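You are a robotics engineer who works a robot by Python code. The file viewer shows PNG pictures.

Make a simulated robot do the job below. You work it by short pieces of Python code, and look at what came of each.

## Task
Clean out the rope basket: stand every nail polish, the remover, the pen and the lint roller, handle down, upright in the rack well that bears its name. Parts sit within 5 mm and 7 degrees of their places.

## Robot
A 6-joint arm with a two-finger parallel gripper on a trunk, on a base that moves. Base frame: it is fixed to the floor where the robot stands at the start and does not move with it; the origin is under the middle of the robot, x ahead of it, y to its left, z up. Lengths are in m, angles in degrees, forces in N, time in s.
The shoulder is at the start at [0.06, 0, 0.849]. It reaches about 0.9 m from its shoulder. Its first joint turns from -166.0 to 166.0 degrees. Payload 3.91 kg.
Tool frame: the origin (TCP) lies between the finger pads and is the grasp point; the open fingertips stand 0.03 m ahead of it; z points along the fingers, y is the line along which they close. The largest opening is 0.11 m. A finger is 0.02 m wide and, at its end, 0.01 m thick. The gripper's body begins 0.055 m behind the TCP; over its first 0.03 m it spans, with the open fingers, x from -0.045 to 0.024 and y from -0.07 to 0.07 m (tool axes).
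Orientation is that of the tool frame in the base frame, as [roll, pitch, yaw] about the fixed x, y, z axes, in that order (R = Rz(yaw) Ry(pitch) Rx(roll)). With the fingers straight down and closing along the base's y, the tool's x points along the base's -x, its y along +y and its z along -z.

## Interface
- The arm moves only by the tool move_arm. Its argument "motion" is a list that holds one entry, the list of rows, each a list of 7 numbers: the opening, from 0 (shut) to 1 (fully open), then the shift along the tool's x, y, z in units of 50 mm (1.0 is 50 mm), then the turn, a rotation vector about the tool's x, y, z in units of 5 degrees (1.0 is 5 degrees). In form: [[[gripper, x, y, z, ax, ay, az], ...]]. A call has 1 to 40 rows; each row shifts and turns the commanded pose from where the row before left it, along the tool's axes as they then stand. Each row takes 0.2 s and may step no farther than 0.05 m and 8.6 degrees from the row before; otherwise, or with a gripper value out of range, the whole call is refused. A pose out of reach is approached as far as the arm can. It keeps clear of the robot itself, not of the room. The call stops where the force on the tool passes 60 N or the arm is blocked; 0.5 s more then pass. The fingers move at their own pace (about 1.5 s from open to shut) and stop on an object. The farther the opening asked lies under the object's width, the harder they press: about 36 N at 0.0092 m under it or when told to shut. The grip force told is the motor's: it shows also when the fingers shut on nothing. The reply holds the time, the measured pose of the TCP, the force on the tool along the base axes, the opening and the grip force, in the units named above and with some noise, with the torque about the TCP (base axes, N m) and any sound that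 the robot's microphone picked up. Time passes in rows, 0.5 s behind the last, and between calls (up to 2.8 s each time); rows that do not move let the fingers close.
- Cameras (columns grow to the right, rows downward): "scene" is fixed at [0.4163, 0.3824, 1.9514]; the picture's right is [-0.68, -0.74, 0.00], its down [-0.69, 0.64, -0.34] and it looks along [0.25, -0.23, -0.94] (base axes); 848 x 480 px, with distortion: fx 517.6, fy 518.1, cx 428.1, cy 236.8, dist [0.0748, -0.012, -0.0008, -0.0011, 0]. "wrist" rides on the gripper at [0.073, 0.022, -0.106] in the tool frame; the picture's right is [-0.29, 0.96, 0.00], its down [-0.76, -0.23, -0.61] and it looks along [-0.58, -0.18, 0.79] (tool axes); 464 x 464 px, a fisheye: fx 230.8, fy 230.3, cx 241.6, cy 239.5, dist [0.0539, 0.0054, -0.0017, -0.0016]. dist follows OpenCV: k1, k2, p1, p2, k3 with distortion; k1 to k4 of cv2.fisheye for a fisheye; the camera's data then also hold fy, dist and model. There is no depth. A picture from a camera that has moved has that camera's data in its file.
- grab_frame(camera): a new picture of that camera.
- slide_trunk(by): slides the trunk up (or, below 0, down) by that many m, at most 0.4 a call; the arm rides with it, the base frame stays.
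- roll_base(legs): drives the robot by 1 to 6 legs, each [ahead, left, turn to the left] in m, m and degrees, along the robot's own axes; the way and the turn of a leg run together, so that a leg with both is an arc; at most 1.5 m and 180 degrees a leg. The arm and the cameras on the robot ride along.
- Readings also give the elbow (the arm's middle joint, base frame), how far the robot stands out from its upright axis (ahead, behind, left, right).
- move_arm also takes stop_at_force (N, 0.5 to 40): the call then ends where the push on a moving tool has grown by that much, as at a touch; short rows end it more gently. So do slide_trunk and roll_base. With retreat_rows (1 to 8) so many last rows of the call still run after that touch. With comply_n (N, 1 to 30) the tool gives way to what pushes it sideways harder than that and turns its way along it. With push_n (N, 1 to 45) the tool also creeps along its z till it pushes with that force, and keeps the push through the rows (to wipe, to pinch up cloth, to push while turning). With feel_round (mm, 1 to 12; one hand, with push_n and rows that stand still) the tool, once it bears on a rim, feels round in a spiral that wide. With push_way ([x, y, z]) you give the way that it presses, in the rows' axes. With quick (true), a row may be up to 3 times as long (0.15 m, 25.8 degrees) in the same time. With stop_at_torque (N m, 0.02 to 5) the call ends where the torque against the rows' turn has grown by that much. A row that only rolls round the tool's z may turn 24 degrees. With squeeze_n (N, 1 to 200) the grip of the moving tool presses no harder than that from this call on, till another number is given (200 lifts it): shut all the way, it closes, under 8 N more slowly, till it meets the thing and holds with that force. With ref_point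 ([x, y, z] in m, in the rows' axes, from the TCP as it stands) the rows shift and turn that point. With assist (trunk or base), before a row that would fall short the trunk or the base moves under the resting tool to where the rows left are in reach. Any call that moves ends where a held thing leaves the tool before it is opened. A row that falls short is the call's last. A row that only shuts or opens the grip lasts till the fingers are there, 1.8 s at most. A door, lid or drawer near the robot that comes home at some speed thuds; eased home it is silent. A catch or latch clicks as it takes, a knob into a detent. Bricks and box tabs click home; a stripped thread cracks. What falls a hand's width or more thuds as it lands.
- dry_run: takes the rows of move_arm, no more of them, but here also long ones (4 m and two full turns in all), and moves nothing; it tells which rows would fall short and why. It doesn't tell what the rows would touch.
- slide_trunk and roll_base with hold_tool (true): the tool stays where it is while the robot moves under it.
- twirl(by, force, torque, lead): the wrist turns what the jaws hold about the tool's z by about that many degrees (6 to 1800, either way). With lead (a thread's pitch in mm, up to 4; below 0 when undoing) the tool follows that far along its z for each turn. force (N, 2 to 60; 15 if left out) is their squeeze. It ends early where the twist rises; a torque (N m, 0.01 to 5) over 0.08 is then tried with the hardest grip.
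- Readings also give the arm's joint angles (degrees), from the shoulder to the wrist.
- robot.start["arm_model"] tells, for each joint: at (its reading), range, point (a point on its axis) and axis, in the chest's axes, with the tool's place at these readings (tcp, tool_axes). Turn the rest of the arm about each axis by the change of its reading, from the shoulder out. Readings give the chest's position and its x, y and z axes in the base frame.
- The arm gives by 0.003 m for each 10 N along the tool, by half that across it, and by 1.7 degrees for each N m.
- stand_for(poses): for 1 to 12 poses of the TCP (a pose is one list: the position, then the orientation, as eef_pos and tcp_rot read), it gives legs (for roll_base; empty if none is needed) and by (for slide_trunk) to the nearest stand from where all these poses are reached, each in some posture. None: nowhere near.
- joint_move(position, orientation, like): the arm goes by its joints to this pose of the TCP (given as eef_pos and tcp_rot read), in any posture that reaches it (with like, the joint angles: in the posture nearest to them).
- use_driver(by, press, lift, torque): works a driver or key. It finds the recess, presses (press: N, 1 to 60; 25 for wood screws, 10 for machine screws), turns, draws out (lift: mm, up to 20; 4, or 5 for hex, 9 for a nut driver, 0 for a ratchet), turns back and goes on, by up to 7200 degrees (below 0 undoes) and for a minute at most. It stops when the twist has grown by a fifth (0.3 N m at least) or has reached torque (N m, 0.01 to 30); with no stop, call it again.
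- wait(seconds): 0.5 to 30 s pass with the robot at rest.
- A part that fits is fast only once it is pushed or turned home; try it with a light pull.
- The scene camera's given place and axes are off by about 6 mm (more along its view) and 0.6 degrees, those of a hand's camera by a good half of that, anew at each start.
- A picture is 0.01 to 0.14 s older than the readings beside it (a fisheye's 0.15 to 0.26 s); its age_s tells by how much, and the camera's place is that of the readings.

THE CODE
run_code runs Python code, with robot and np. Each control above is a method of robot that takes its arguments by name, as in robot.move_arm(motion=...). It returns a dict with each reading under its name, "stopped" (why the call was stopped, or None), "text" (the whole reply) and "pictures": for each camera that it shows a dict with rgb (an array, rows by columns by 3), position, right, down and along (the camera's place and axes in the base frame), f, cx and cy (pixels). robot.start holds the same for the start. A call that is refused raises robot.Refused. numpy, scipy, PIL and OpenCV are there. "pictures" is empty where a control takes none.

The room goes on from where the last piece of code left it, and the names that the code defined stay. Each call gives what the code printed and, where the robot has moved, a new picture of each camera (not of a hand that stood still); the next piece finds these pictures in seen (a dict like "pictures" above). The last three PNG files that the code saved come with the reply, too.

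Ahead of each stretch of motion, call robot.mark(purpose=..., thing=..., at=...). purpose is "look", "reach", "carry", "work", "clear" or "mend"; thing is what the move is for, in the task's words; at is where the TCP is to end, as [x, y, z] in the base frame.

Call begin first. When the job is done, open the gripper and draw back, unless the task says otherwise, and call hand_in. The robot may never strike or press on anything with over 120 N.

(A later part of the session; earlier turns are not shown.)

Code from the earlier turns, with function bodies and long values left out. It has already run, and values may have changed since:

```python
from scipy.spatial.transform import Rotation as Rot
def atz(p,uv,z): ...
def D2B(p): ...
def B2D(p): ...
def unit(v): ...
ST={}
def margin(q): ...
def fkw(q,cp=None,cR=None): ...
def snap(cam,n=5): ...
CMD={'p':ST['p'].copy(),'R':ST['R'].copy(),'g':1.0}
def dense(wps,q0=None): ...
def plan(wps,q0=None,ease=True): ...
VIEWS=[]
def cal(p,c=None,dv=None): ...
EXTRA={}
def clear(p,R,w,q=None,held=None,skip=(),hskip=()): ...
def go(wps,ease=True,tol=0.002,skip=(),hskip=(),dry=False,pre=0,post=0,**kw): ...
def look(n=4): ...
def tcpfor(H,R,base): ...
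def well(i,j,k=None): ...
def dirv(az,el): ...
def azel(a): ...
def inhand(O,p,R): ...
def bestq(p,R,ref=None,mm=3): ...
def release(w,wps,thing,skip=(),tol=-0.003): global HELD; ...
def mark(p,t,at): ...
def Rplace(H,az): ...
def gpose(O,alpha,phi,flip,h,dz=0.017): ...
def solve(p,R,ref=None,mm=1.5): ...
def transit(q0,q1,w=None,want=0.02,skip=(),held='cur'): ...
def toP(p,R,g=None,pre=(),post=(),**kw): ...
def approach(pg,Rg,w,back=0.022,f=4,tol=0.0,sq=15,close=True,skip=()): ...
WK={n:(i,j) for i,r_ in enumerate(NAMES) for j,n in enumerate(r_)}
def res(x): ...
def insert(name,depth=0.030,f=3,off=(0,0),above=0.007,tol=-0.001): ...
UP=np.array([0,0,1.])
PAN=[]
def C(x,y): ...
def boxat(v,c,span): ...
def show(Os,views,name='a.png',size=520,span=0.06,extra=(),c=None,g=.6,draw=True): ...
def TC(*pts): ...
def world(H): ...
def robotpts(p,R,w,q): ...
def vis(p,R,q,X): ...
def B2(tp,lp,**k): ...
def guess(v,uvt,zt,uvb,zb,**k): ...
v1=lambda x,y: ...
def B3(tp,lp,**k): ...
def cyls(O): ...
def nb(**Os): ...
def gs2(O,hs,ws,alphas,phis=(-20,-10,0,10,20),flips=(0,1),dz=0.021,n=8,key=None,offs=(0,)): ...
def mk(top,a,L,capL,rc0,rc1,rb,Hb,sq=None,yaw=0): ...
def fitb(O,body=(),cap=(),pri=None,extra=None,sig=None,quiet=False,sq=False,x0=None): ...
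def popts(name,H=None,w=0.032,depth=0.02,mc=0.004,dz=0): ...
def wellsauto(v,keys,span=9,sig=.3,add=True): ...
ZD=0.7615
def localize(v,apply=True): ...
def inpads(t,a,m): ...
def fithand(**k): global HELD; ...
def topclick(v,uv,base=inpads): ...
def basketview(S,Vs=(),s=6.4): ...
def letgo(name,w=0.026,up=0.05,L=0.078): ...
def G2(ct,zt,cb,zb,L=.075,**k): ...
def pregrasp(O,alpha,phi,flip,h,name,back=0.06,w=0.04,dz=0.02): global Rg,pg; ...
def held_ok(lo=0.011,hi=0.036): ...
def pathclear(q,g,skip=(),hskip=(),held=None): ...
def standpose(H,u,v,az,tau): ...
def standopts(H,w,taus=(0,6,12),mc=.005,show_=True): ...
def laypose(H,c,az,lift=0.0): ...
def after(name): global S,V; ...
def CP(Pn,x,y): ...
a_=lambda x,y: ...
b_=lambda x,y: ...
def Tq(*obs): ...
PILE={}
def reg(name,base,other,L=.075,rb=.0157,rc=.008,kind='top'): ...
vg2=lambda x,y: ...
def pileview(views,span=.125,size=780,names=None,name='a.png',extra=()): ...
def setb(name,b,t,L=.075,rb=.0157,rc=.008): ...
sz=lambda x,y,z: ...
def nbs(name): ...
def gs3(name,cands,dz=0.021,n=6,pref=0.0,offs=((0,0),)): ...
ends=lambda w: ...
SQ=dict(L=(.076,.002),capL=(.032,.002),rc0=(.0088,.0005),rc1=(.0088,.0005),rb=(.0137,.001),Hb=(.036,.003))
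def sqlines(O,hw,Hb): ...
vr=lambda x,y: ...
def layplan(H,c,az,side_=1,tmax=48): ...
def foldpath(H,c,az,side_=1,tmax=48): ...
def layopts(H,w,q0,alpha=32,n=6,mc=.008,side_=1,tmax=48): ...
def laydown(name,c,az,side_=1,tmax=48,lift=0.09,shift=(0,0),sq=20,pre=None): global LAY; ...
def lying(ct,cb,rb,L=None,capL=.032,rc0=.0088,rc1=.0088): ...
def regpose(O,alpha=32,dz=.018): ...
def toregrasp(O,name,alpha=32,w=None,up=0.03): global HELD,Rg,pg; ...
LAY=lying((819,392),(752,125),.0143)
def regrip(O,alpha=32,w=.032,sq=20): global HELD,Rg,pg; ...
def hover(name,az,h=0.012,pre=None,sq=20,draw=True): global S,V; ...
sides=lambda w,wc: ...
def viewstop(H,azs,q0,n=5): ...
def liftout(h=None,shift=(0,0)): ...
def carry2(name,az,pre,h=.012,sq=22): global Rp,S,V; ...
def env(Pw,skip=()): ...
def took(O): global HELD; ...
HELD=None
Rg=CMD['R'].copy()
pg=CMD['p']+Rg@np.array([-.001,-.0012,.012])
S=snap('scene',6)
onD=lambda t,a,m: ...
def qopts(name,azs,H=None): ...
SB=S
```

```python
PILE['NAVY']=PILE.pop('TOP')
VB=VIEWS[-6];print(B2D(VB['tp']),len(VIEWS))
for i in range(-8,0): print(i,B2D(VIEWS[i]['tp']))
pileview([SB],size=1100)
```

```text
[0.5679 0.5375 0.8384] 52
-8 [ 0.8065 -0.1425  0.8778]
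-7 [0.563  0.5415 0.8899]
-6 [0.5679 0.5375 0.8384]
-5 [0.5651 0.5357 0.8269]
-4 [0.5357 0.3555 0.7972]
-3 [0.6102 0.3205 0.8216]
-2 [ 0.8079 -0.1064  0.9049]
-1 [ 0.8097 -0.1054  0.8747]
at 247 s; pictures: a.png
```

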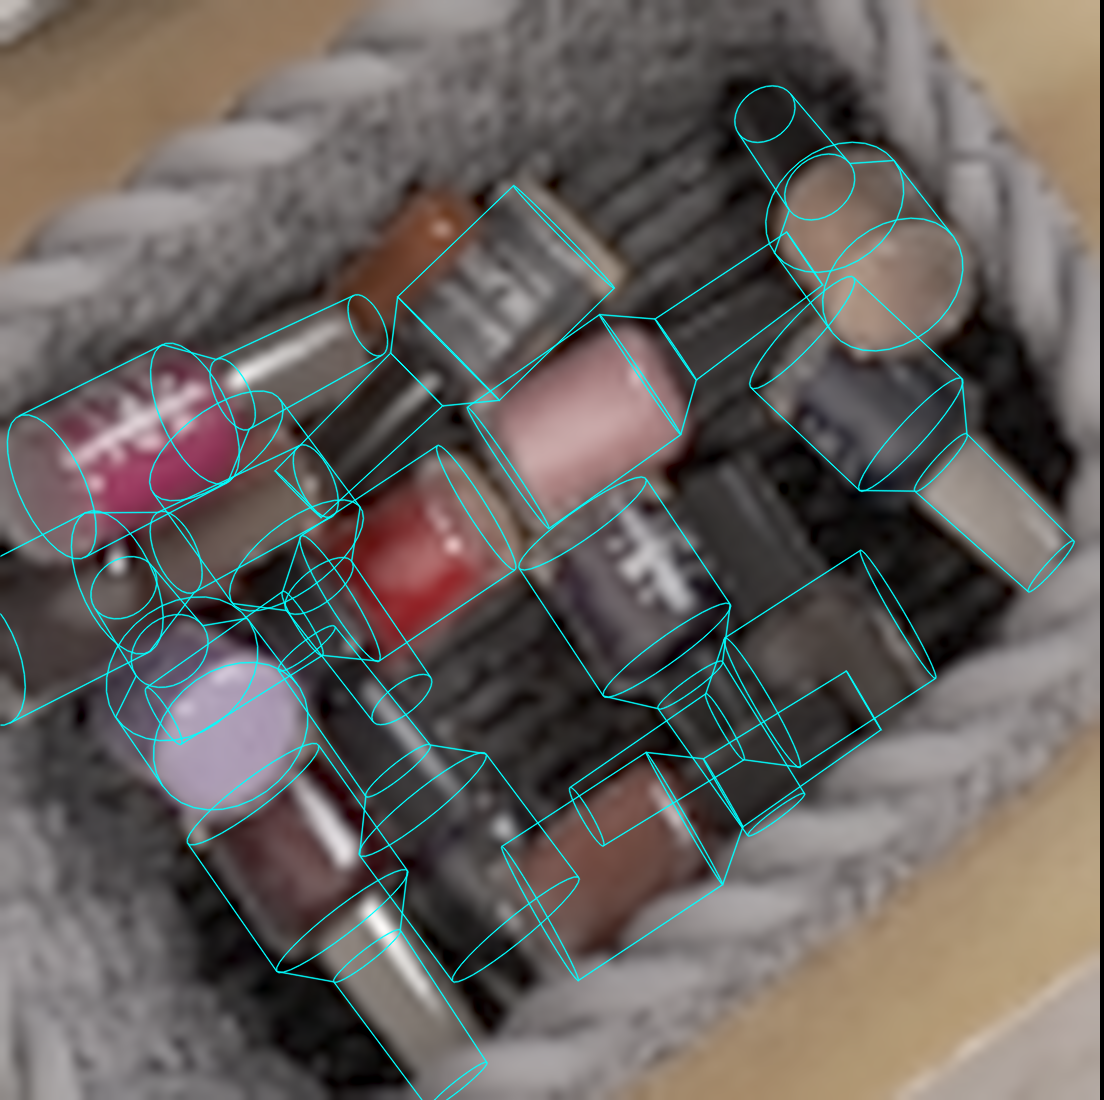

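```python
v_,u1=C(893,722);_,u2=C(705,470)
setb('DARK2',atz(cal(v_),u1,.783),atz(cal(v_),u2,.783),rb=.015,rc=.009);print(B2D(PILE['DARK2']['b']),azel(PILE['DARK2']['a']))
print(sides(.04,.028),ends(.04))
import time;t0=time.time()
for n in['NUDE','BLUSH','RUST','BERRY','LILAC','NAVY','DARK2']:
    gs3(n,sides(.039,.027),n=4)
print(time.time()-t0)
```

```text
[0.5202 0.5363 0.783 ] (np.float64(5.359832923824074), np.float64(0.0))
[(0.014, 0.04, range(60, 150, 10), range(-30, 31, 10)), (0.022, 0.04, range(60, 150, 10), range(-30, 31, 10)), (0.052, 0.028, range(40, 135, 10), range(-30, 31, 10)), (0.062, 0.028, range(40, 135, 10), range(-30, 31, 10))] [(0.006, 0.04, [180], range(0, 180, 15)), (0.008, 0.04, [165, 150, 135], range(-180, 180, 20))]
NUDE
   h0.052 a130 phi-30 f0 off: -10.7 basket/finger
   h0.014 a100 phi-30 f0 off: -14.1 basket/finger
   h0.022 a110 phi-30 f0 off: -14.2 basket/finger
   h0.022 a120 phi-30 f1 off: -14.4 basket/finger
BLUSH
   h0.052 a120 phi20 f1 off: -7.8 n_NAVY/finger
   h0.052 a120 phi20 f0 off: -7.8 n_NAVY/finger
   h0.052 a120 phi10 f1 off: -8.2 n_NAVY/finger
   h0.052 a120 phi10 f0 off: -8.2 n_NAVY/finger
RUST
   h0.022 a90 phi10 f0 off: -11.7 basket/finger
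   h0.022 a100 phi10 f0 off: -11.8 basket/finger
   h0.014 a90 phi10 f0 off: -11.8 basket/finger
   h0.014 a100 phi10 f0 off: -11.9 basket/finger
BERRY
   h0.022 a80 phi-30 f0 off: -14.3 basket/finger
   h0.052 a100 phi30 f1 off: -14.4 basket/finger
   h0.052 a100 phi30 f0 off: -14.4 basket/finger
   h0.022 a80 phi-10 f1 off: -14.4 basket/finger
LILAC
   h0.014 a140 phi10 f1 off: -3.2 basket/finger
   h0.014 a140 phi10 f0 off: -3.2 basket/finger
   h0.014 a130 phi20 f1 off: -3.2 n_CORAL/finger
   h0.014 a130 phi20 f0 off: -3.2 n_CORAL/finger
NAVY
   h0.052 a120 phi20 f0 off: -2.9 n_DARK2/finger
   h0.052 a110 phi20 f0 off: -3.2 n_DARK2/finger
   h0.052 a100 phi20 f0 off: -3.3 basket/finger
   h0.052 a90 phi20 f0 off: -4.5 basket/body
DARK2
   h0.022 a90 phi0 f1 off: -6.5 n_PLUM/finger
   h0.014 a80 phi0 f1 off: -6.9 n_PLUM/finger
   h0.022 a80 phi0 f1 off: -7.2 n_PLUM/finger
   h0.022 a80 phi0 f0 off: -7.2 n_PLUM/finger
15.63667917251587
at 247 s; pictures: none, as the robot has not moved
```

```python
def epose(O,psi,sgn,dz=.02,off=0):
    a=O['a'];L=O['prof'][-1][0];d=unit(-UP-a*(-UP@a));z=Rot.from_rotvec(a*np.radians(psi)).apply(d);y=a*sgn;R=np.c_[np.cross(y,z),y,z]
    return O['b']+a*L/2-z*dz+R[:,0]*off,R
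def es3(name,n=4,dz=.022,gap=.010,psis=range(-40,41,10),offs=(0,-.004,.004)):
    O=PILE[name];nbs(name);out=[];w=O['prof'][-1][0]+gap
    for psi in psis:
        for sgn in(1,-1):
            p0,R=epose(O,psi,sgn,dz)
            if R[2,2]>-.55: continue
            q=bestq(p0,R,mm=2)
            if q is None: continue
            for off in offs:
                p=p0+R[:,0]*off;c=min(clear(p,R,w,q),clear(p-R[:,2]*.02,R,w),clear(p-R[:,2]*.05,R,w))
                out.append((c[0]-abs(off)*.3,'psi%d sgn%d off%.0f: %.1f %s/%s'%(psi,sgn,off*1e3,c[0]*1e3,c[1],c[2]),np.round(q)))
    print(name);[print('  ',o[1],o[2]) for o in sorted(out,key=lambda o:-o[0])[:n]];EXTRA.clear()
for n in PILE: es3(n,n=3)
```

```text
NUDE
   psi40 sgn1 off0: -16.6 basket/finger [-27.  72.  73.  61.  65.  91.]
   psi40 sgn-1 off0: -16.6 basket/finger [-27.  72.  73.  61.  65. -89.]
   psi30 sgn1 off0: -16.8 basket/finger [-29.  72.  67.  50.  68. 101.]
BERRY
   psi20 sgn1 off-4: -4.1 n_pen/finger [ -51.   61.   80.   31.   -0. -147.]
   psi20 sgn-1 off4: -4.1 n_pen/finger [-51.  61.  80.  31.  -0.  33.]
   psi30 sgn1 off-4: -4.2 n_pen/finger [ -56.   62.   82. -120.   14.    7.]
BROWN
   psi10 sgn1 off0: -22.2 wall/wrist [ -59.   89.   10.  -13.   92. -104.]
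   psi10 sgn-1 off0: -22.2 wall/wrist [-59.  89.  10. -13.  92.  76.]
   psi10 sgn1 off4: -21.7 wall/wrist [ -59.   89.   10.  -13.   92. -104.]
LILAC
GARNET
   psi-40 sgn-1 off0: -18.8 basket/carrier [-54.  68.  77.  90.  21.  63.]
   psi0 sgn1 off0: -18.9 basket/carrier [-61.  76.  44.  -0.  60. -26.]
   psi10 sgn1 off0: -19.0 basket/body [-63.  83.  29.  -4.  77. -23.]
DARK
   psi0 sgn1 off0: -7.5 n_LILAC/finger [-59.  74.  49.  -0.  57. 150.]
   psi10 sgn1 off0: -8.1 n_RUST/finger [-57.  70.  59.   8.  43. 143.]
   psi10 sgn-1 off0: -8.1 n_RUST/finger [-57.  70.  59.   8.  43. -37.]
RUST
   psi-10 sgn-1 off-4: 1.3 n_DARK2/finger [-56.  63.  70.  16.  48.  54.]
   psi-20 sgn1 off4: -0.0 n_DARK2/finger [ -52.   66.   65.   24.   57. -135.]
   psi-20 sgn-1 off-4: -0.0 n_DARK2/finger [-52.  66.  65.  24.  57.  45.]
PLUM
   psi-30 sgn1 off0: -14.0 basket/finger [ -51.   62.   88.   74.   17. -104.]
   psi-20 sgn-1 off0: -14.1 basket/finger [-53.  62.  82.  29.  21. 123.]
   psi-10 sgn1 off0: -14.3 basket/finger [-55.  64.  74.   9.  33. -36.]
BLUSH
   psi-10 sgn1 off0: -12.0 n_NUDE/finger [ -46.   69.   62.   12.   53. -136.]
   psi-10 sgn1 off4: -12.0 n_NUDE/finger [ -46.   69.   62.   12.   53. -136.]
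   psi0 sgn1 off4: -13.2 n_NUDE/finger [ -50.   66.   68.    3.   43. -126.]
CHERRY
   psi-20 sgn-1 off0: -4.8 n_BLUSH/finger [-62.  73.  53. -25.  49. -94.]
   psi-10 sgn-1 off0: -4.9 n_BLUSH/finger [ -58.   74.   49.  -12.   53. -107.]
   psi0 sgn-1 off0: -4.9 n_BLUSH/finger [ -55.   76.   43.   -0.   60. -117.]
SLATE
   psi-40 sgn-1 off0: -15.6 n_CORAL/finger [-61.  68.  76. -77.  32. -55.]
   psi-30 sgn-1 off0: -16.4 n_CORAL/finger [-58.  67.  74. -52.  28. -81.]
   psi-20 sgn1 off0: -17.2 n_CORAL/finger [-55.  66.  69. -26.  31.  72.]
CORAL
   psi-10 sgn1 off0: -17.6 basket/body [-48.  77.  42.  19.  64. -49.]
   psi10 sgn-1 off0: -18.0 basket/body [-52.  92.  10.   5.  95. 141.]
   psi-20 sgn1 off0: -18.3 basket/body [-46.  74.  52.  30.  53. -59.]
DARK2
   psi20 sgn-1 off0: -12.4 basket/finger [-51.  60.  86.  36.  20. -69.]
   psi10 sgn-1 off0: -12.4 basket/finger [-53.  62.  80.  11.  31. -43.]
   psi0 sgn1 off0: -12.8 basket/finger [-56.  64.  72.  -0.  44. 149.]
NAVY
   psi20 sgn-1 off0: -12.3 basket/body [-59.  69.  64. -14.  64. 150.]
   psi0 sgn1 off-4: -11.4 basket/body [-53.  61.  80.  -0.  39. -43.]
   psi10 sgn1 off0: -13.4 basket/body [-56.  64.  72.  -8.  51. -34.]
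at 247 s; pictures: none, as the robot has not moved
```

```python
def epre(O,psi,sgn,name,off=0,back=.06,dz=.022,gap=.012):
    global pg,Rg
    pg,Rg=epose(O,psi,sgn,dz,off);mark('reach',name,pg);pp=pg-Rg[:,2]*back;g=min(1,(O['prof'][-1][0]+gap)/.11)
    if pp[2]<0.925: return toP(pp+UP*(0.93-pp[2]),Rg,g=g,post=[dict(p=pp,v=.025)])
    return toP(pp,Rg,g=g)
letgo('JADE',w=.027,L=.076)
r=epre(PILE['RUST'],-10,-1,'RUST nail polish',off=-.004,back=.055)
V=look(5);S=snap('scene',6);show([PILE['RUST']],[V,S],size=800,span=.06,draw=False)
```

```text
clear 0.0083 rack finger row 1
t249 D[ 0.8005 -0.0957  0.9467] err[-0.6 -0.5  0.7] w0.0267 gf0 F[0.0, -0.3, -0.2] T[-0.02, 0.02, -0.02] q[ 20  39  99 -51  24  80]
  rows 21 clear 0.0147 basket finger row 21 jmargin 54
t253 D[0.5383 0.5668 0.8879] err[-3.2  0.7  1.9] w0.0868 gf0 F[0.2, 0.6, -0.2] T[-0.01, -0.01, -0.03] q[-54  57  70  14  54  54]
at 253 s; pictures: scene, wrist, a.png
```

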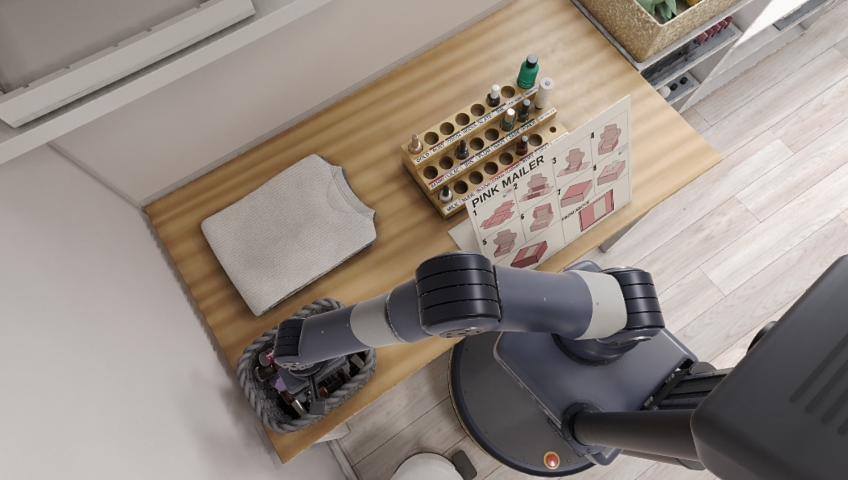

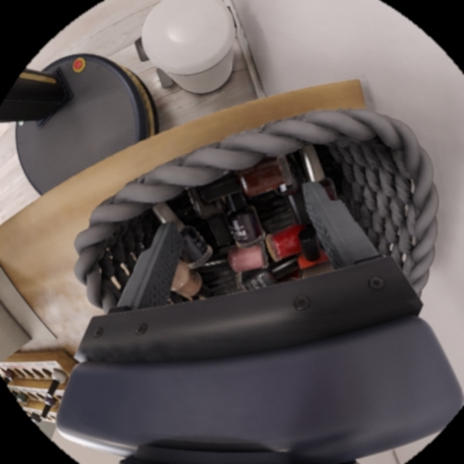

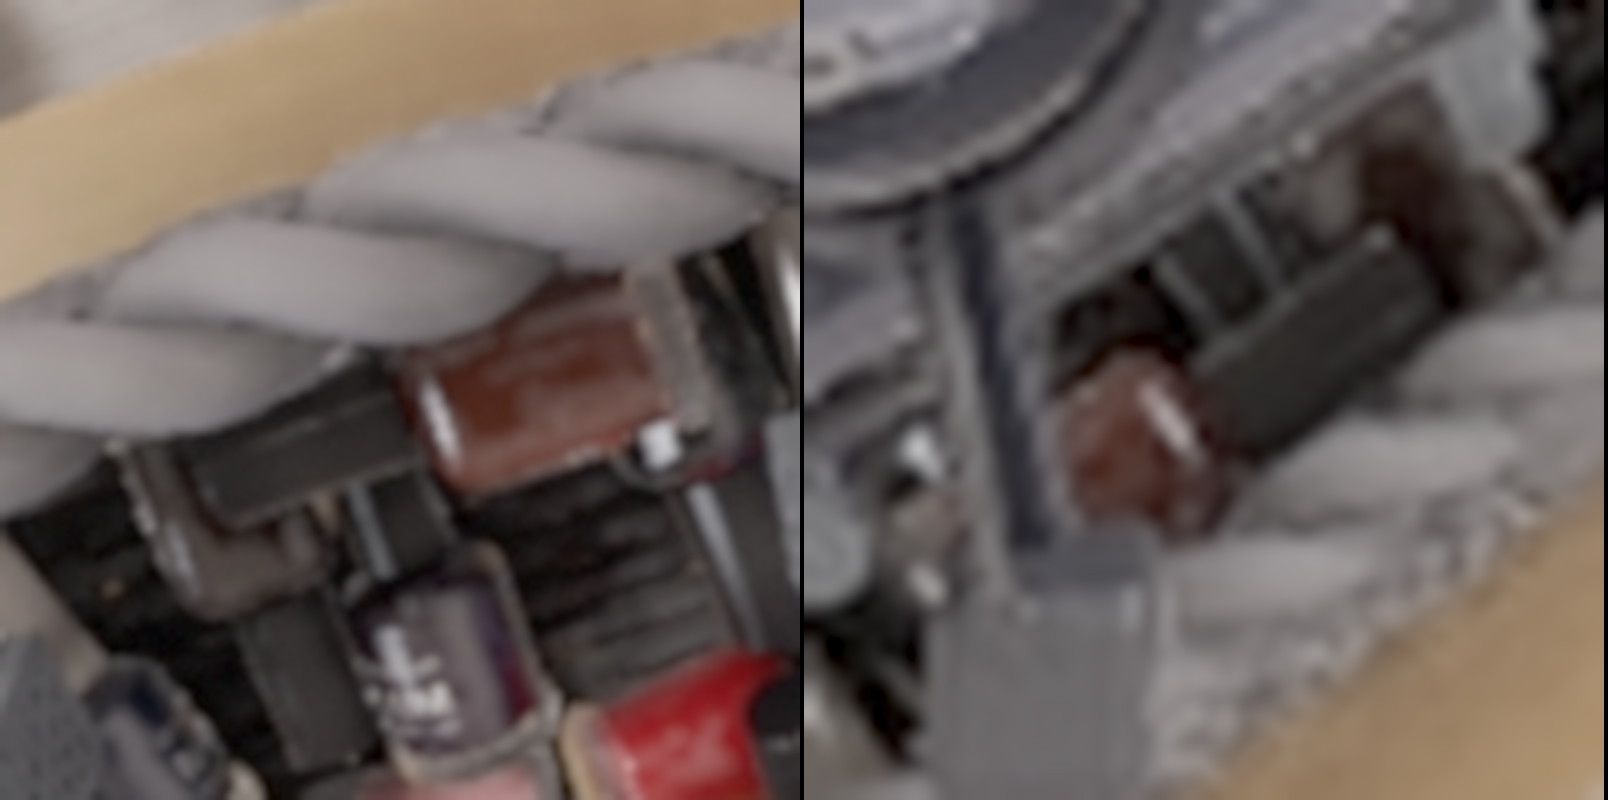

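```python
VJ=VIEWS[-6];print(B2D(VJ['tp']))
show([PILE['RUST']],[V,VJ,SB],size=620,span=.05,draw=False,g=.5)
```

```text
[0.5651 0.5357 0.8269]
at 253 s; pictures: a.png
```

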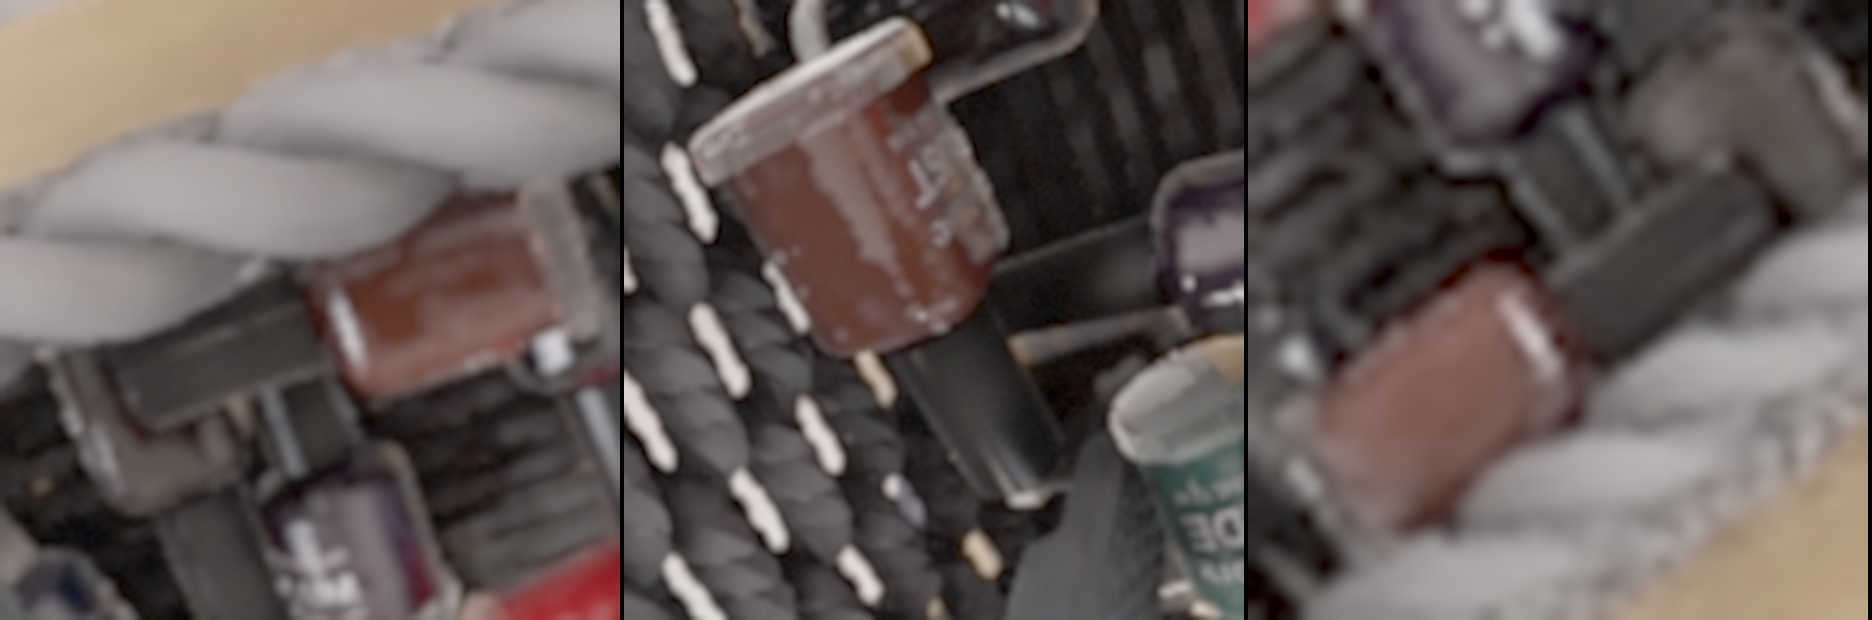

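```python
O=fitb(PILE['RUST'],body=[(570,185),(605,300),(400,398),(510,362),(690,148),(800,62),(925,35),(1008,230),(820,345),(1420,320),(1340,400),(1310,465),(1370,530),(1570,425)],cap=[(115,385),(135,425),(180,420),(300,378),(900,372),(965,480),(1020,508),(1062,440),(1005,320),(1560,265),(1700,160),(1745,170),(1775,215),(1640,345)],pri=dict(SQ,rb=(.0155,.001)))
PILE['RUST']=O;show([O],[V,VJ,SB],size=620,span=.05,g=.5);es3('RUST',n=6,psis=range(-30,11,5))
```

```text
top [0.5253 0.5416 0.8093] base [0.5216 0.6161 0.815 ] +- [0.6 0.3 0.9] az/el [-87.  -4.] {'L': np.float64(74.9), 'capL': np.float64(32.0), 'rc0': np.float64(8.8), 'rc1': np.float64(8.9), 'rb': np.float64(17.2), 'Hb': np.float64(34.6)} res [ 0.3  0.4  0.2  0.1  0.4  0.5  1.5 -0.2  1.2 -3.2 -6.4 -2.8 -5.2 -1.4 -0.6 -0.2 -0.5  0.  -0.7  0.5  1.6 -0.5  2.2  0.   0.1 -0.6 -0.7 -1.5]
RUST
   psi-5 sgn-1 off-4: -0.6 basket/finger [-58.  63.  69.   9.  47.  57.]
   psi-10 sgn-1 off-4: -0.8 basket/finger [-56.  64.  67.  14.  51.  52.]
   psi-15 sgn1 off4: -1.0 basket/finger [ -54.   66.   64.   18.   56. -132.]
   psi-15 sgn-1 off-4: -1.0 basket/finger [-54.  66.  64.  18.  56.  48.]
   psi0 sgn-1 off-4: -1.1 basket/body [-60.  62.  71.   3.  43.  63.]
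   psi-20 sgn1 off4: -1.2 basket/finger [ -53.   68.   61.   22.   61. -135.]
at 253 s; pictures: a.png
```

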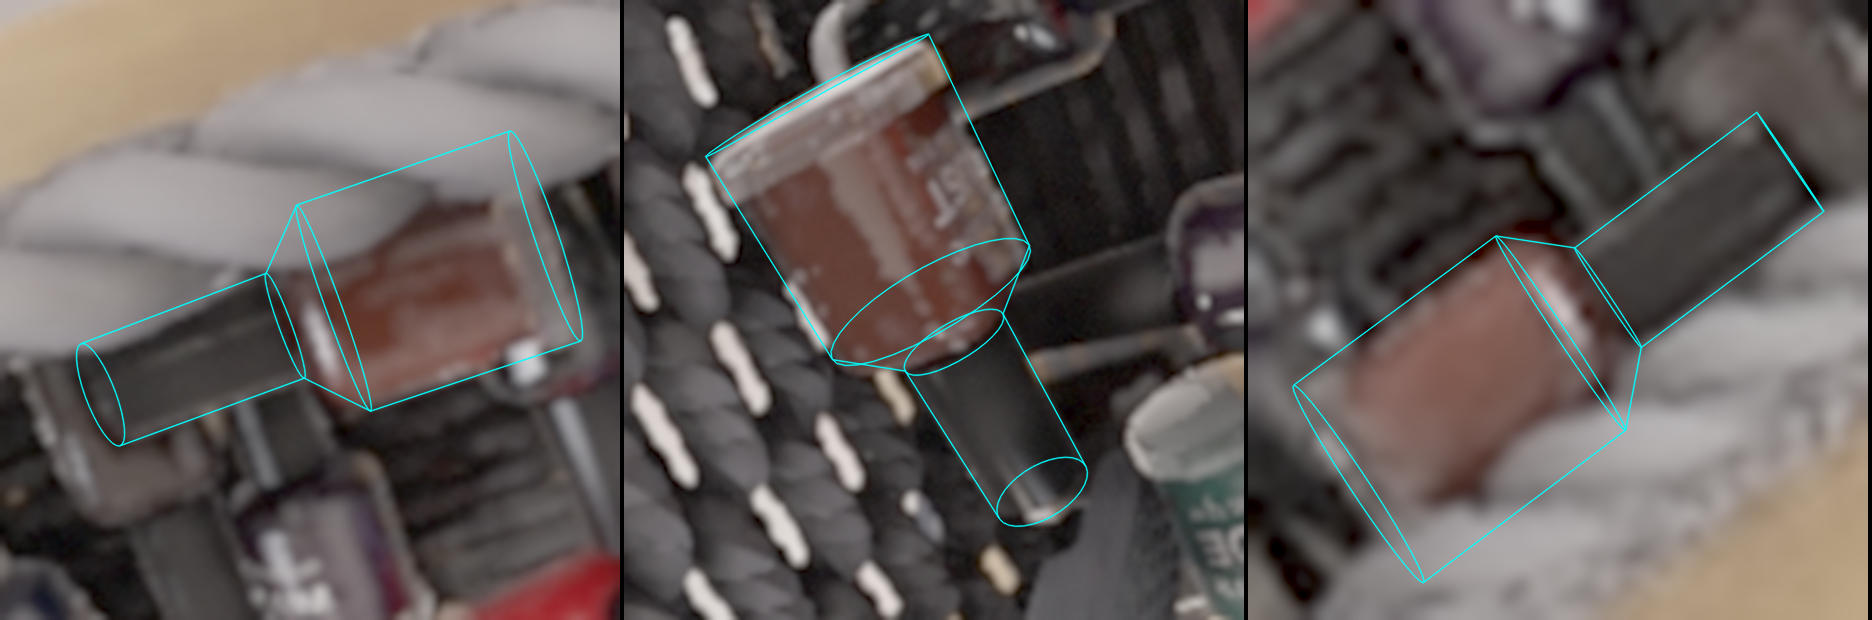

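```python
t_=O['b']+O['a']*.075;b_=O['b']+D2B([.002,0,0]);O=mk(t_,unit(t_-b_),.075,.032,.0088,.0088,.0155,.036);PILE['RUST']=O
def etook(O):
    global HELD
    HELD=inhand(O,CMD['p'],CMD['R']);L=O['prof'][-1][0];s=np.sign(HELD['a'][1]);m=HELD['b']+HELD['a']*L/2;m[1]=0
    HELD['a']=np.array([0,s,0.]);HELD['b']=m-HELD['a']*L/2;return held_ok(.065,.085)
pg,Rg=epose(O,-10,-1,.0225,-.0045)
r=approach(pg,Rg,.087,tol=-.001,sq=20)
print(etook(O))
V=look(5);S=snap('scene',6);show([world(HELD)],[V,S],size=700,span=.06)
```

```text
rows 10 clear 0.0020 basket finger row 10 jmargin 54
t256 D[0.5318 0.5771 0.8335] err[-1.  -0.1  0. ] w0.0868 gf0 F[0.3, 0.6, -0.5] T[-0.03, 0.03, 0.02] q[-56  64  67  14  51  52]
  left to go -0.0001
t261 D[0.5315 0.5768 0.8334] err[-1.  -0.3 -0.1] w0.0731 gf21 F[1.4, 0.2, 0.0] T[0.0, 0.0, 0.0] q[-56  64  66  14  51  53] mean force: [0.19, 0.04, -0.4]
True
at 267 s; pictures: scene, wrist, a.png
```

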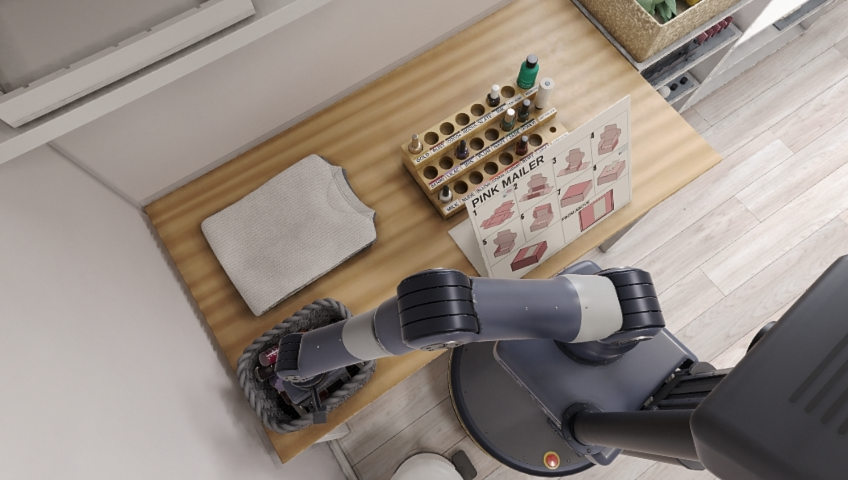

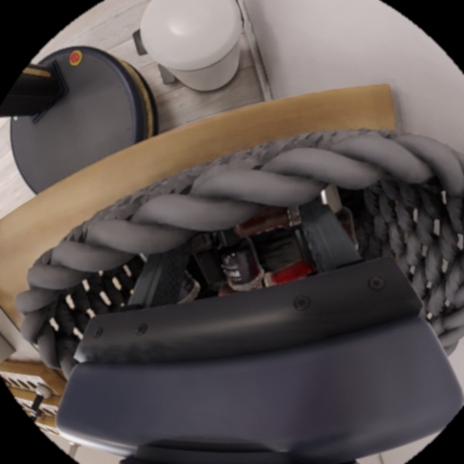

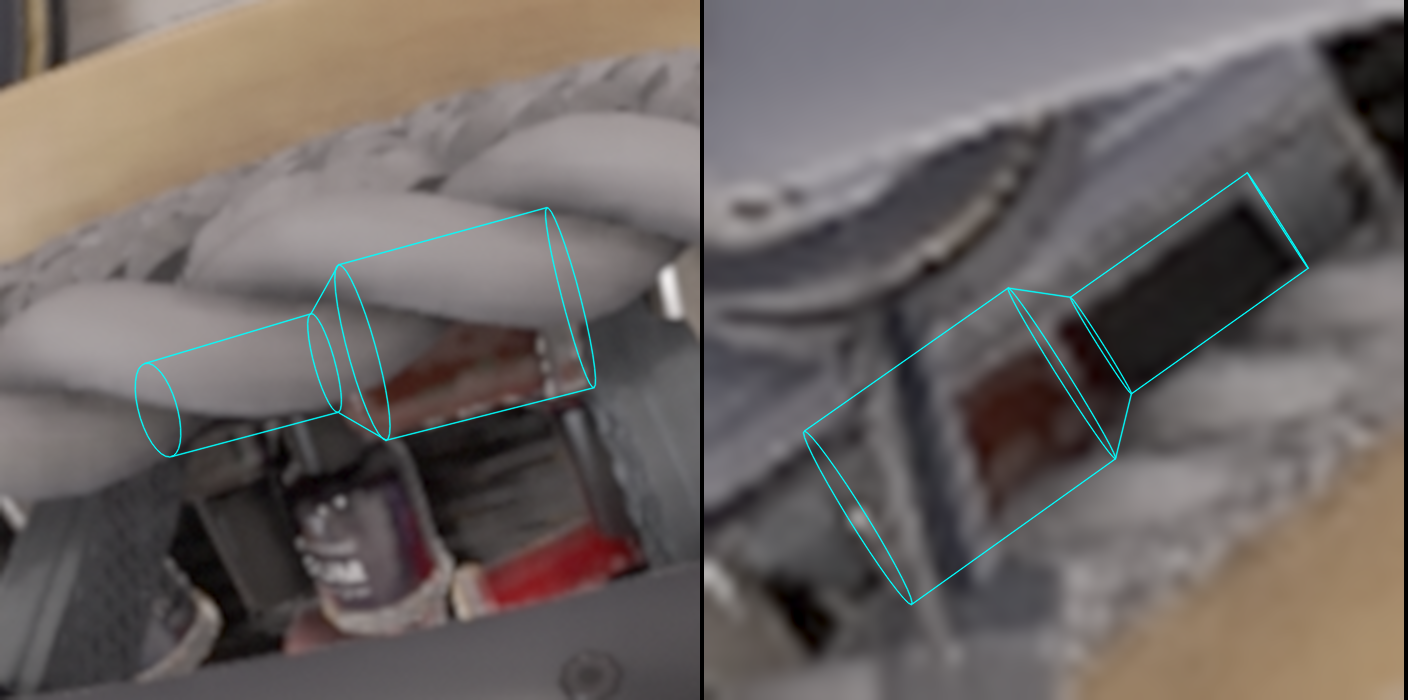

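```python
def elayplan(H,c,az,psi):
    rb=H['prof'][0][1];L=H['prof'][-1][0];a=dirv(az,0);O=dict(H,b=D2B([c[0],c[1],ZD+rb])-a*(L-.019),a=a)
    _,R=epose(O,psi,np.sign(H['a'][1]));return O['b']-R@H['b'],R,O
def elay(name,c,az,psi,shift=(0,0),sq=20,pre=None,dry=False):
    global LAY
    p,R,LAY=elayplan(HELD,c,az,psi)
    if dry:
        q=solve(p,R);p2,R2=regpose(LAY);print(az,np.round(q),np.round(solve(p2,R2,q)),clear(p,R,.09,q,None,('desk',)));return
    mark('carry',name,p)
    r=toP(p+UP*.05,R,pre=liftout(None,shift) if pre is None else pre,post=[dict(p=p+UP*.016,v=.02)],squeeze_n=sq,tol=-.003)
    if r['stopped'] or not held_ok(.06,.09): print('NOT LAID');return r
    r=go([dict(p=p-UP*.006,v=.005)],hskip=('desk',),tol=-.004,stop_at_force=2.5);print('  above plan by %.4f'%(CMD['p'][2]-p[2]));return r
for az in(-55,-40,-25,-10): elay('x',(.57,.33),az,-10,dry=True)
```

```text
-55 [-40.  56.  98.   4.  35.  10.] [-8. 72. 97. 66. 62. 12.] (0.02114592158670565, 'basket', 'body')
-40 [-42.  56.  99.   0.  35.  -0.] [-11.  73.  89.  52.  68.  17.] (0.02097149880665471, 'basket', 'body')
-25 [-43.  56. 100.  -4.  34. -10.] [-15.  75.  81.  41.  76.  19.] (0.027834681392024045, 'basket', 'body')
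-10 [-44.  55. 102.  -9.  32. -20.] [-20.  77.  73.  32.  83.  18.] (0.04261867566967182, 'basket', 'body')
at 267 s; pictures: none, as the robot has not moved
```

```python
PILE.pop('RUST')
r=elay('RUST nail polish',(.57,.33),-40,-10,shift=(.03,0))
V=look(5);S=snap('scene',6);show([world(HELD)],[V,S],size=700,span=.06)
```

```text
rows 18 clear 0.0164 desk held row 18 jmargin 51
t273 D[0.5614 0.347  0.8145] err[ 0.6 -0.8  0.1] w0.0731 gf21 F[0.4, -0.6, -0.7] T[-0.04, -0.02, -0.01] q[-42  54 100   0  37   0]
  rows 7 clear 0.0004 desk finger row 7 jmargin 53
t275 D[0.5602 0.3475 0.7983] err[ -0.7   0.1 -16.1] w0.0730 gf21 F[0.9, 0.2, -0.1] T[0.03, -0.02, -0.02] q[-42  56  99   0  35   0] STOP: stopped in row 7: the force on the tool changed by as much as was asked; the commanded pose now lies on the row's line, as far along as the tool got
  above plan by -0.0001
at 281 s; pictures: scene, wrist, a.png
```

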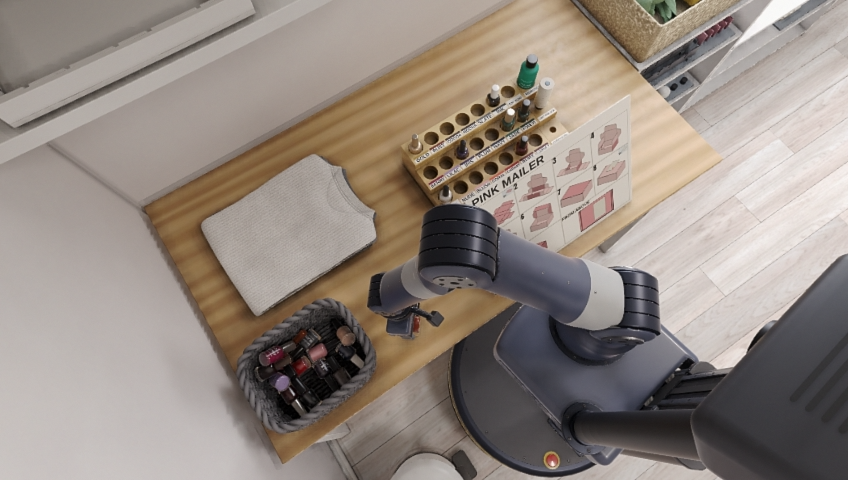

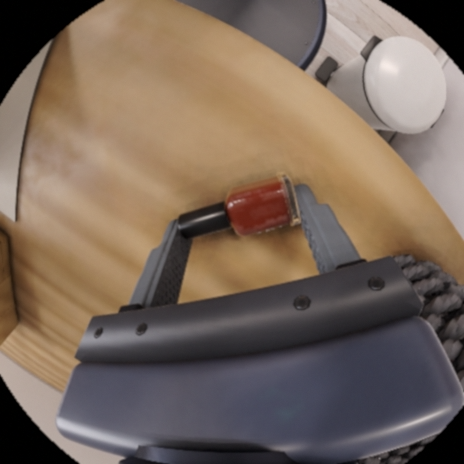

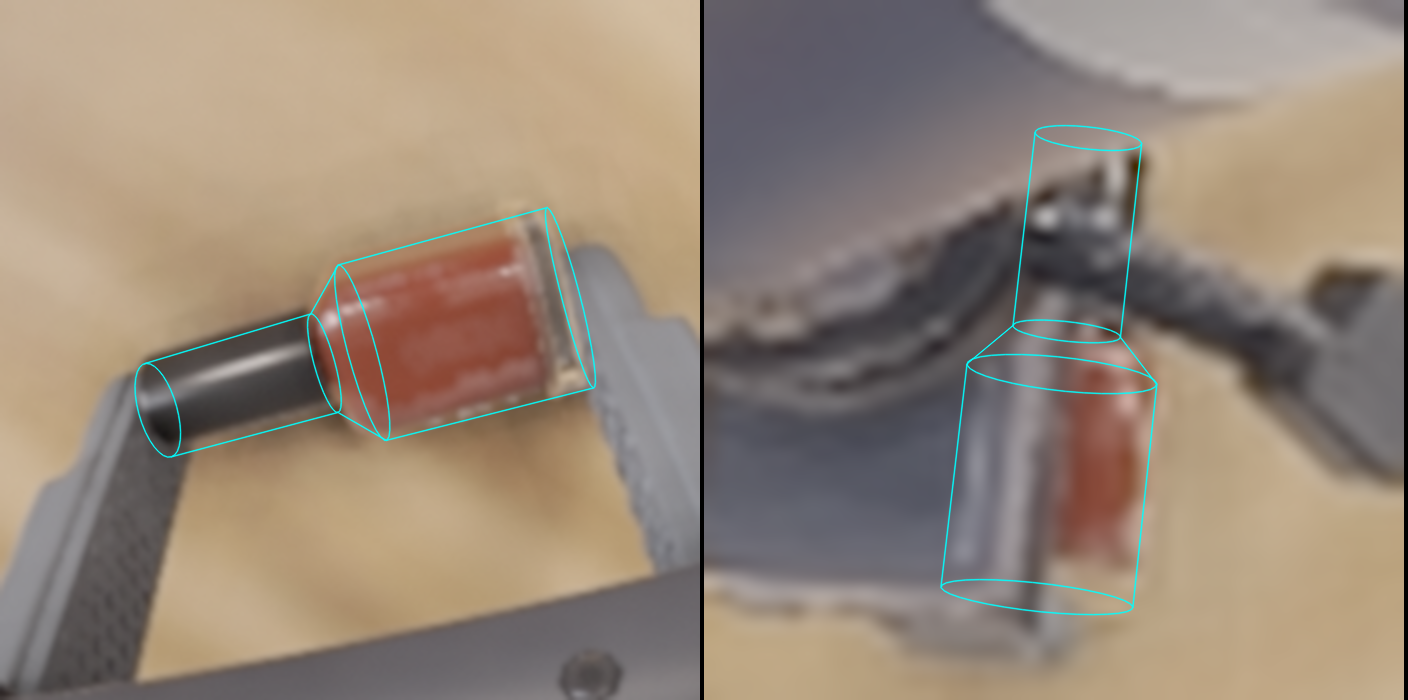

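```python
def toregrasp(O,name,alpha=32,w=None,up=0.03,w2=.038):
    global pg,Rg,HELD
    HELD=None;pg,Rg=regpose(O,alpha);mark('reach',name,pg);EXTRA['lying']=cyls(O)
    pre=[dict(p=CMD['p']+UP*up-CMD['R'][:,2]*.01,v=.02,g=w/.11 if w else max(CMD['g'],.36))]
    try:
        q0=dense(pre)[0][-1];pp=pg-Rg[:,2]*.03+UP*.018;q1=solve(pp,Rg,q0)
        wl=[dict(p=(CMD['p']+pp)/2+UP*(up+.005),R=Rot.from_matrix([CMD['R'],Rg]).mean().as_matrix(),b=4,wv=8.2,g=w2/.11),dict(p=pp,R=Rg,wv=8.2)]
        qq,_=plan(pre+wl)
        if min(margin(x) for x in qq)<3 or np.abs(np.diff(qq,axis=0)).max()>14 or qq[:,4].min()<10:
            print('by joints');wl=transit(q0,q1);wl[0]['g']=w2/.11
        if w is not None: return release(w,pre+wl,name)
        return go(pre+wl)
    finally: EXTRA.clear()
r=toregrasp(LAY,'RUST nail polish',w=.083)
V=look(5);S=snap('scene',6);show([LAY],[V,S],size=700,span=.06)
```

```text
clear 0.0039 card arm row 17
t286 D[0.6014 0.3023 0.8224] err[-0.6 -0.8  0.7] w0.0381 gf0 F[0.3, 0.4, 0.2] T[-0.02, -0.01, -0.04] q[-8 68 89 48 72 20]
at 286 s; pictures: scene, wrist, a.png
```

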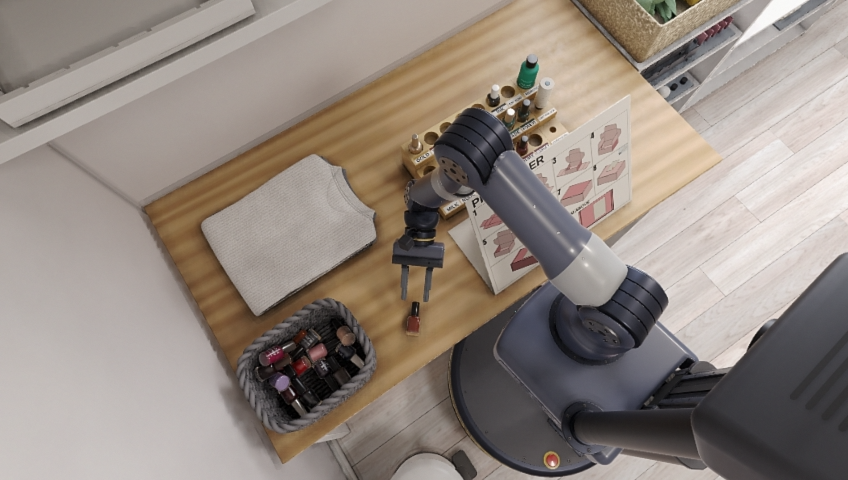

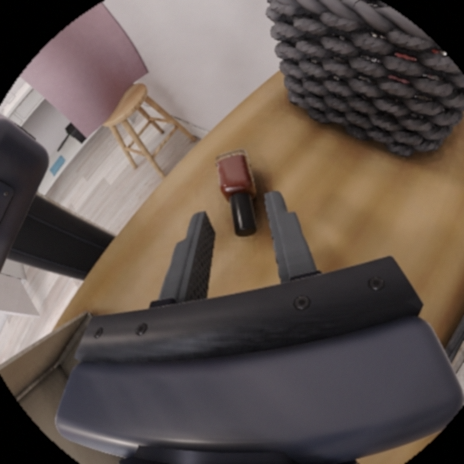

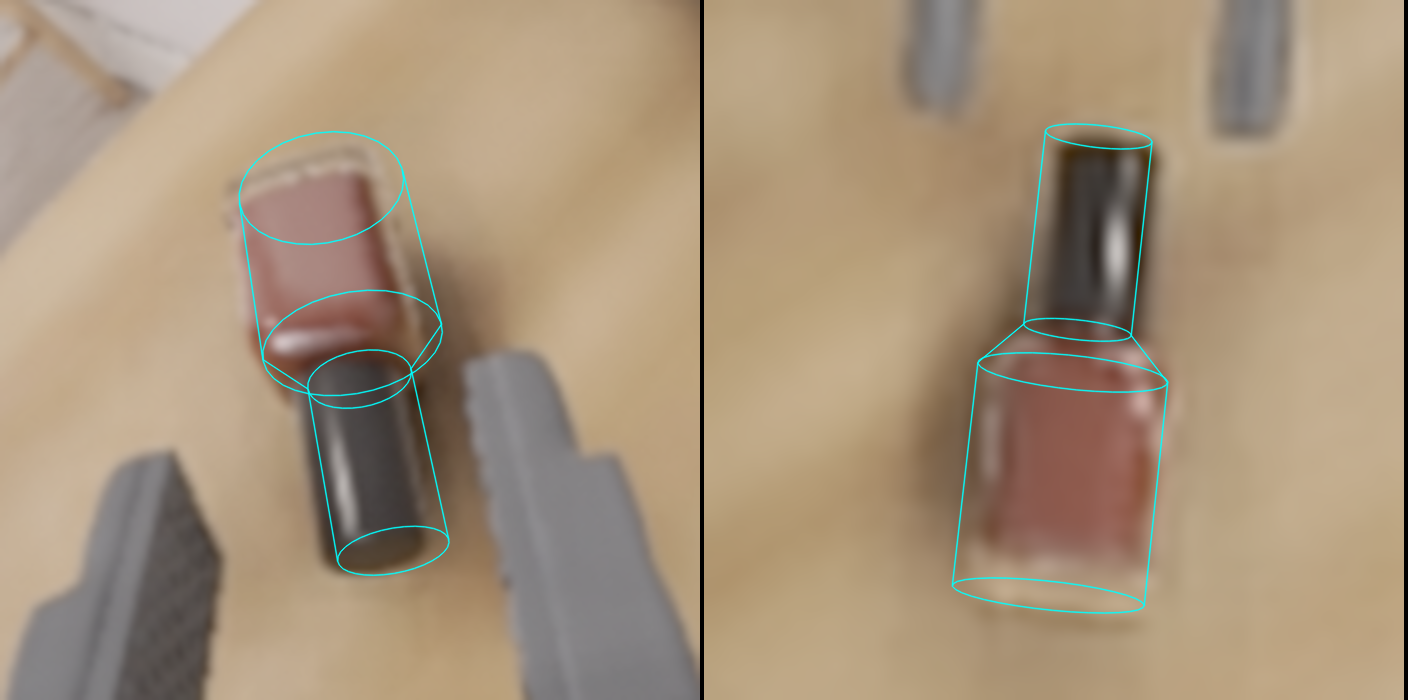

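```python
O=lying((1108,138),(1060,598),.0138,L=.0745)
O=fitb(O,body=[(228,195),(245,320),(290,165),(368,155),(415,310),(983,400),(972,560),(1168,420),(1155,570),(1060,602)],cap=[(298,420),(320,555),(370,572),(425,530),(403,400),(1058,160),(1045,310),(1158,165),(1148,320),(1108,136)],pri=dict(SQ,L=(.0745,.0007)),extra=onD,sq=True,x0=UP)
pg,Rg=regpose(O);print(clear(pg,Rg,.03,solve(pg,Rg),None,('desk',)))
r=regrip(O,w=.03);print(HELD['b'],HELD['a']);o=popts('RUST',w=.027)
```

```text
lying [0.5837 0.3165 0.7753] [-40.   0.] L 0.0752
  top [0.5823 0.3161 0.7762] base [0.5263 0.3637 0.7748] +- [0.6 0.5 0.7] az/el [-40.   1.] {'L': np.float64(73.4), 'capL': np.float64(32.0), 'rc0': np.float64(8.8), 'rc1': np.float64(8.5), 'rb': np.float64(13.7), 'Hb': np.float64(36.0)} res [ 0.5  0.2 -0.9 -1.2  0.   2.4  0.7 -0.7 -0.  -0.1  0.4  0.5 -0.6 -0.7  0.2  0.4 -0.7 -1.3 -0.  -0.5]
(-0.0008478290806490027, 'card', 'arm')
  rows 7 clear -0.0042 card arm row 5 jmargin 43
Traceback (most recent call last):
  File "code138", line 4, in <module>
    r=regrip(O,w=.03);print(HELD['b'],HELD['a']);o=popts('RUST',w=.027)
  File "code98", line 5, in regrip
    r=go([dict(p=pg-Rg[:,2]*.012+UP*.004,R=Rg,g=w/.11,v=.014),dict(p=pg,v=.007)],tol=0.0005,stop_at_force=4)
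  File "code16", line 83, in go
    if c[0]<tol: raise ValueError('collision')
                 ^^^^^^^^^^^^^^^^^^^^^^^^^^^^^
ValueError: collision
at 286 s; pictures: none, as the robot has not moved
```

```python
for al in(32,36,40):
    for phi in(-12,-6,0,6,12):
        p,R=gpose(O,al,phi,1,O['prof'][-1][0]-.018,.018);low=min((p+R@[x,y,.028])[2] for x in(-.01,.01) for y in(-.025,.025));p=p+UP*max(0,ZD+.003-low)
        print(al,phi,'up %.1f'%(1e3*max(0,ZD+.003-low)),clear(p,R,.03,solve(p,R),None,('desk',)),clear(p,R,.03,None,None))
```

```text
32 -12 up 7.4 (0.01317513172611362, 'card', 'arm') (0.004738884441728157, 'desk', 'finger')
32 -6 up 5.0 (0.006396210141782259, 'card', 'arm') (0.004317508286591225, 'desk', 'finger')
32 0 up 2.5 (-0.0008478290806490027, 'card', 'arm') (0.002147479491459242, 'card', 'wrist')
32 6 up 5.0 (-0.009483675783869418, 'card', 'wrist') (-0.009483675783869418, 'card', 'wrist')
32 12 up 7.4 (-0.02048849861110786, 'card', 'wrist') (-0.02048849861110786, 'card', 'wrist')
36 -12 up 7.5 (0.02322576624936261, 'card', 'arm') (0.004709989336734559, 'desk', 'finger')
36 -6 up 5.2 (0.014042308312635615, 'card', 'arm') (0.00428826025723134, 'desk', 'finger')
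36 0 up 2.6 (0.005138186790136709, 'card', 'arm') (0.0037975278776170617, 'desk', 'finger')
36 6 up 5.2 (-0.006521392049831862, 'card', 'wrist') (-0.006521392049831862, 'card', 'wrist')
36 12 up 7.5 (-0.017271488762291405, 'card', 'wrist') (-0.017271488762291405, 'card', 'wrist')
40 -12 up 7.6 (0.03017201689513857, 'card', 'arm') (0.004653467526666348, 'desk', 'finger')
40 -6 up 5.3 (0.02061267954718686, 'card', 'arm') (0.004230922246342088, 'desk', 'finger')
40 0 up 2.7 (0.010327589667879992, 'card', 'wrist') (0.0037399168025378836, 'desk', 'finger')
40 6 up 5.3 (-0.0015396790572589983, 'card', 'wrist') (-0.0015396790572589983, 'card', 'wrist')
40 12 up 7.6 (-0.012856290488324769, 'card', 'wrist') (-0.012856290488324769, 'card', 'wrist')
at 286 s; pictures: none, as the robot has not moved
```

```python
p,R=regpose(O,40);Ht=inhand(O,p,R);o=popts('RUST',Ht,w=.026)
if o:
    r=regrip(O,alpha=40,w=.03);print(HELD['b'],HELD['a']);qopts('RUST',[-90,-70,-50,-30,-10,10,30])
```

```text
RUST -90:7(GOLD-finger)/v-26 -20:6(GOLD-finger)/v-15 -10:5(GOLD-finger)/v-3 0:5(GOLD-finger)/v-2 10:6(GOLD-finger)/v1 20:7(GOLD-finger)/v2 30:8(GOLD-finger)/v11 40:9(GOLD-finger)/v18 50:11(GOLD-finger)/v25 60:14/v34 70:16/v43 80:19/v51 90:22/v59 100:16/v67 110:16/v73 120:13/v78 130:11(GOLD-finger)/v80
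  rows 7 clear -0.0030 card arm row 3 jmargin 44
Traceback (most recent call last):
  File "code140", line 3, in <module>
    r=regrip(O,alpha=40,w=.03);print(HELD['b'],HELD['a']);qopts('RUST',[-90,-70,-50,-30,-10,10,30])
  File "code98", line 5, in regrip
    r=go([dict(p=pg-Rg[:,2]*.012+UP*.004,R=Rg,g=w/.11,v=.014),dict(p=pg,v=.007)],tol=0.0005,stop_at_force=4)
  File "code16", line 83, in go
    if c[0]<tol: raise ValueError('collision')
                 ^^^^^^^^^^^^^^^^^^^^^^^^^^^^^
ValueError: collision
at 286 s; pictures: none, as the robot has not moved
```

```python
print(clear(CMD['p'],CMD['R'],.038,ST['q']))
pg,Rg=regpose(O,40)
for bk,up in((.02,.02),(.015,.018),(.02,.012)):
    w=[dict(p=pg-Rg[:,2]*bk+UP*up,R=Rg,g=.032/.11,v=.014,wv=4),dict(p=pg-Rg[:,2]*.008+UP*.003,v=.01),dict(p=pg,v=.007)]
    try: go(w,tol=.0005,dry=True)
    except Exception as e: print(e)
```

```text
(0.004710055416624136, 'card', 'arm')
  rows 9 clear -0.0021 card arm row 3 jmargin 44
collision
  rows 8 clear -0.0025 card arm row 3 jmargin 44
collision
  rows 8 clear -0.0029 card arm row 3 jmargin 44
collision
at 286 s; pictures: none, as the robot has not moved
```

```python
q,g=plan([dict(p=pg-Rg[:,2]*.02+UP*.02,R=Rg,g=.032/.11,v=.014,wv=4),dict(p=pg-Rg[:,2]*.008+UP*.003,v=.01),dict(p=pg,v=.007)])
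for x in q:
    p,R,s,e,wr=fkw(x);X=np.linspace(e,wr,8);print(np.round(x),B2D(wr),np.round(env(X)['card'],3),'%.4f %s %s'%clear(p,R,.03,x))
```

```text
[-9. 68. 90. 48. 71. 20.] [0.7328 0.1928 0.9331] [0.229 0.184 0.138 0.094 0.052 0.054 0.061 0.069] 0.0068 card arm
[-10.  66.  92.  48.  68.  20.] [0.7253 0.1977 0.9413] [0.238 0.193 0.147 0.103 0.061 0.048 0.055 0.062] 0.0033 card arm
[-11.  64.  94.  48.  64.  21.] [0.7151 0.2047 0.9505] [0.248 0.203 0.158 0.114 0.073 0.044 0.047 0.056] -0.0011 card arm
[-12.  64.  95.  49.  62.  21.] [0.708  0.2095 0.9519] [0.251 0.206 0.161 0.117 0.077 0.049 0.05  0.058] 0.0037 card wrist
[-13.  65.  95.  49.  61.  20.] [0.7045 0.2121 0.9455] [0.247 0.201 0.156 0.113 0.074 0.05  0.053 0.059] 0.0049 card arm
[-13.  66.  95.  50.  60.  20.] [0.702  0.2143 0.9369] [0.24  0.194 0.149 0.107 0.069 0.051 0.055 0.061] 0.0059 card arm
[-14.  67.  94.  51.  59.  19.] [0.6993 0.2166 0.9302] [0.235 0.189 0.145 0.102 0.067 0.053 0.057 0.062] 0.0084 card arm
[-14.  68.  94.  51.  59.  19.] [0.6972 0.2183 0.9264] [0.232 0.187 0.142 0.1   0.066 0.055 0.059 0.064] 0.0050 desk finger
[-14.  68.  94.  52.  59.  18.] [0.6966 0.2189 0.9252] [0.231 0.186 0.141 0.1   0.066 0.056 0.06  0.064] 0.0037 desk finger
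at 286 s; pictures: none, as the robot has not moved
```

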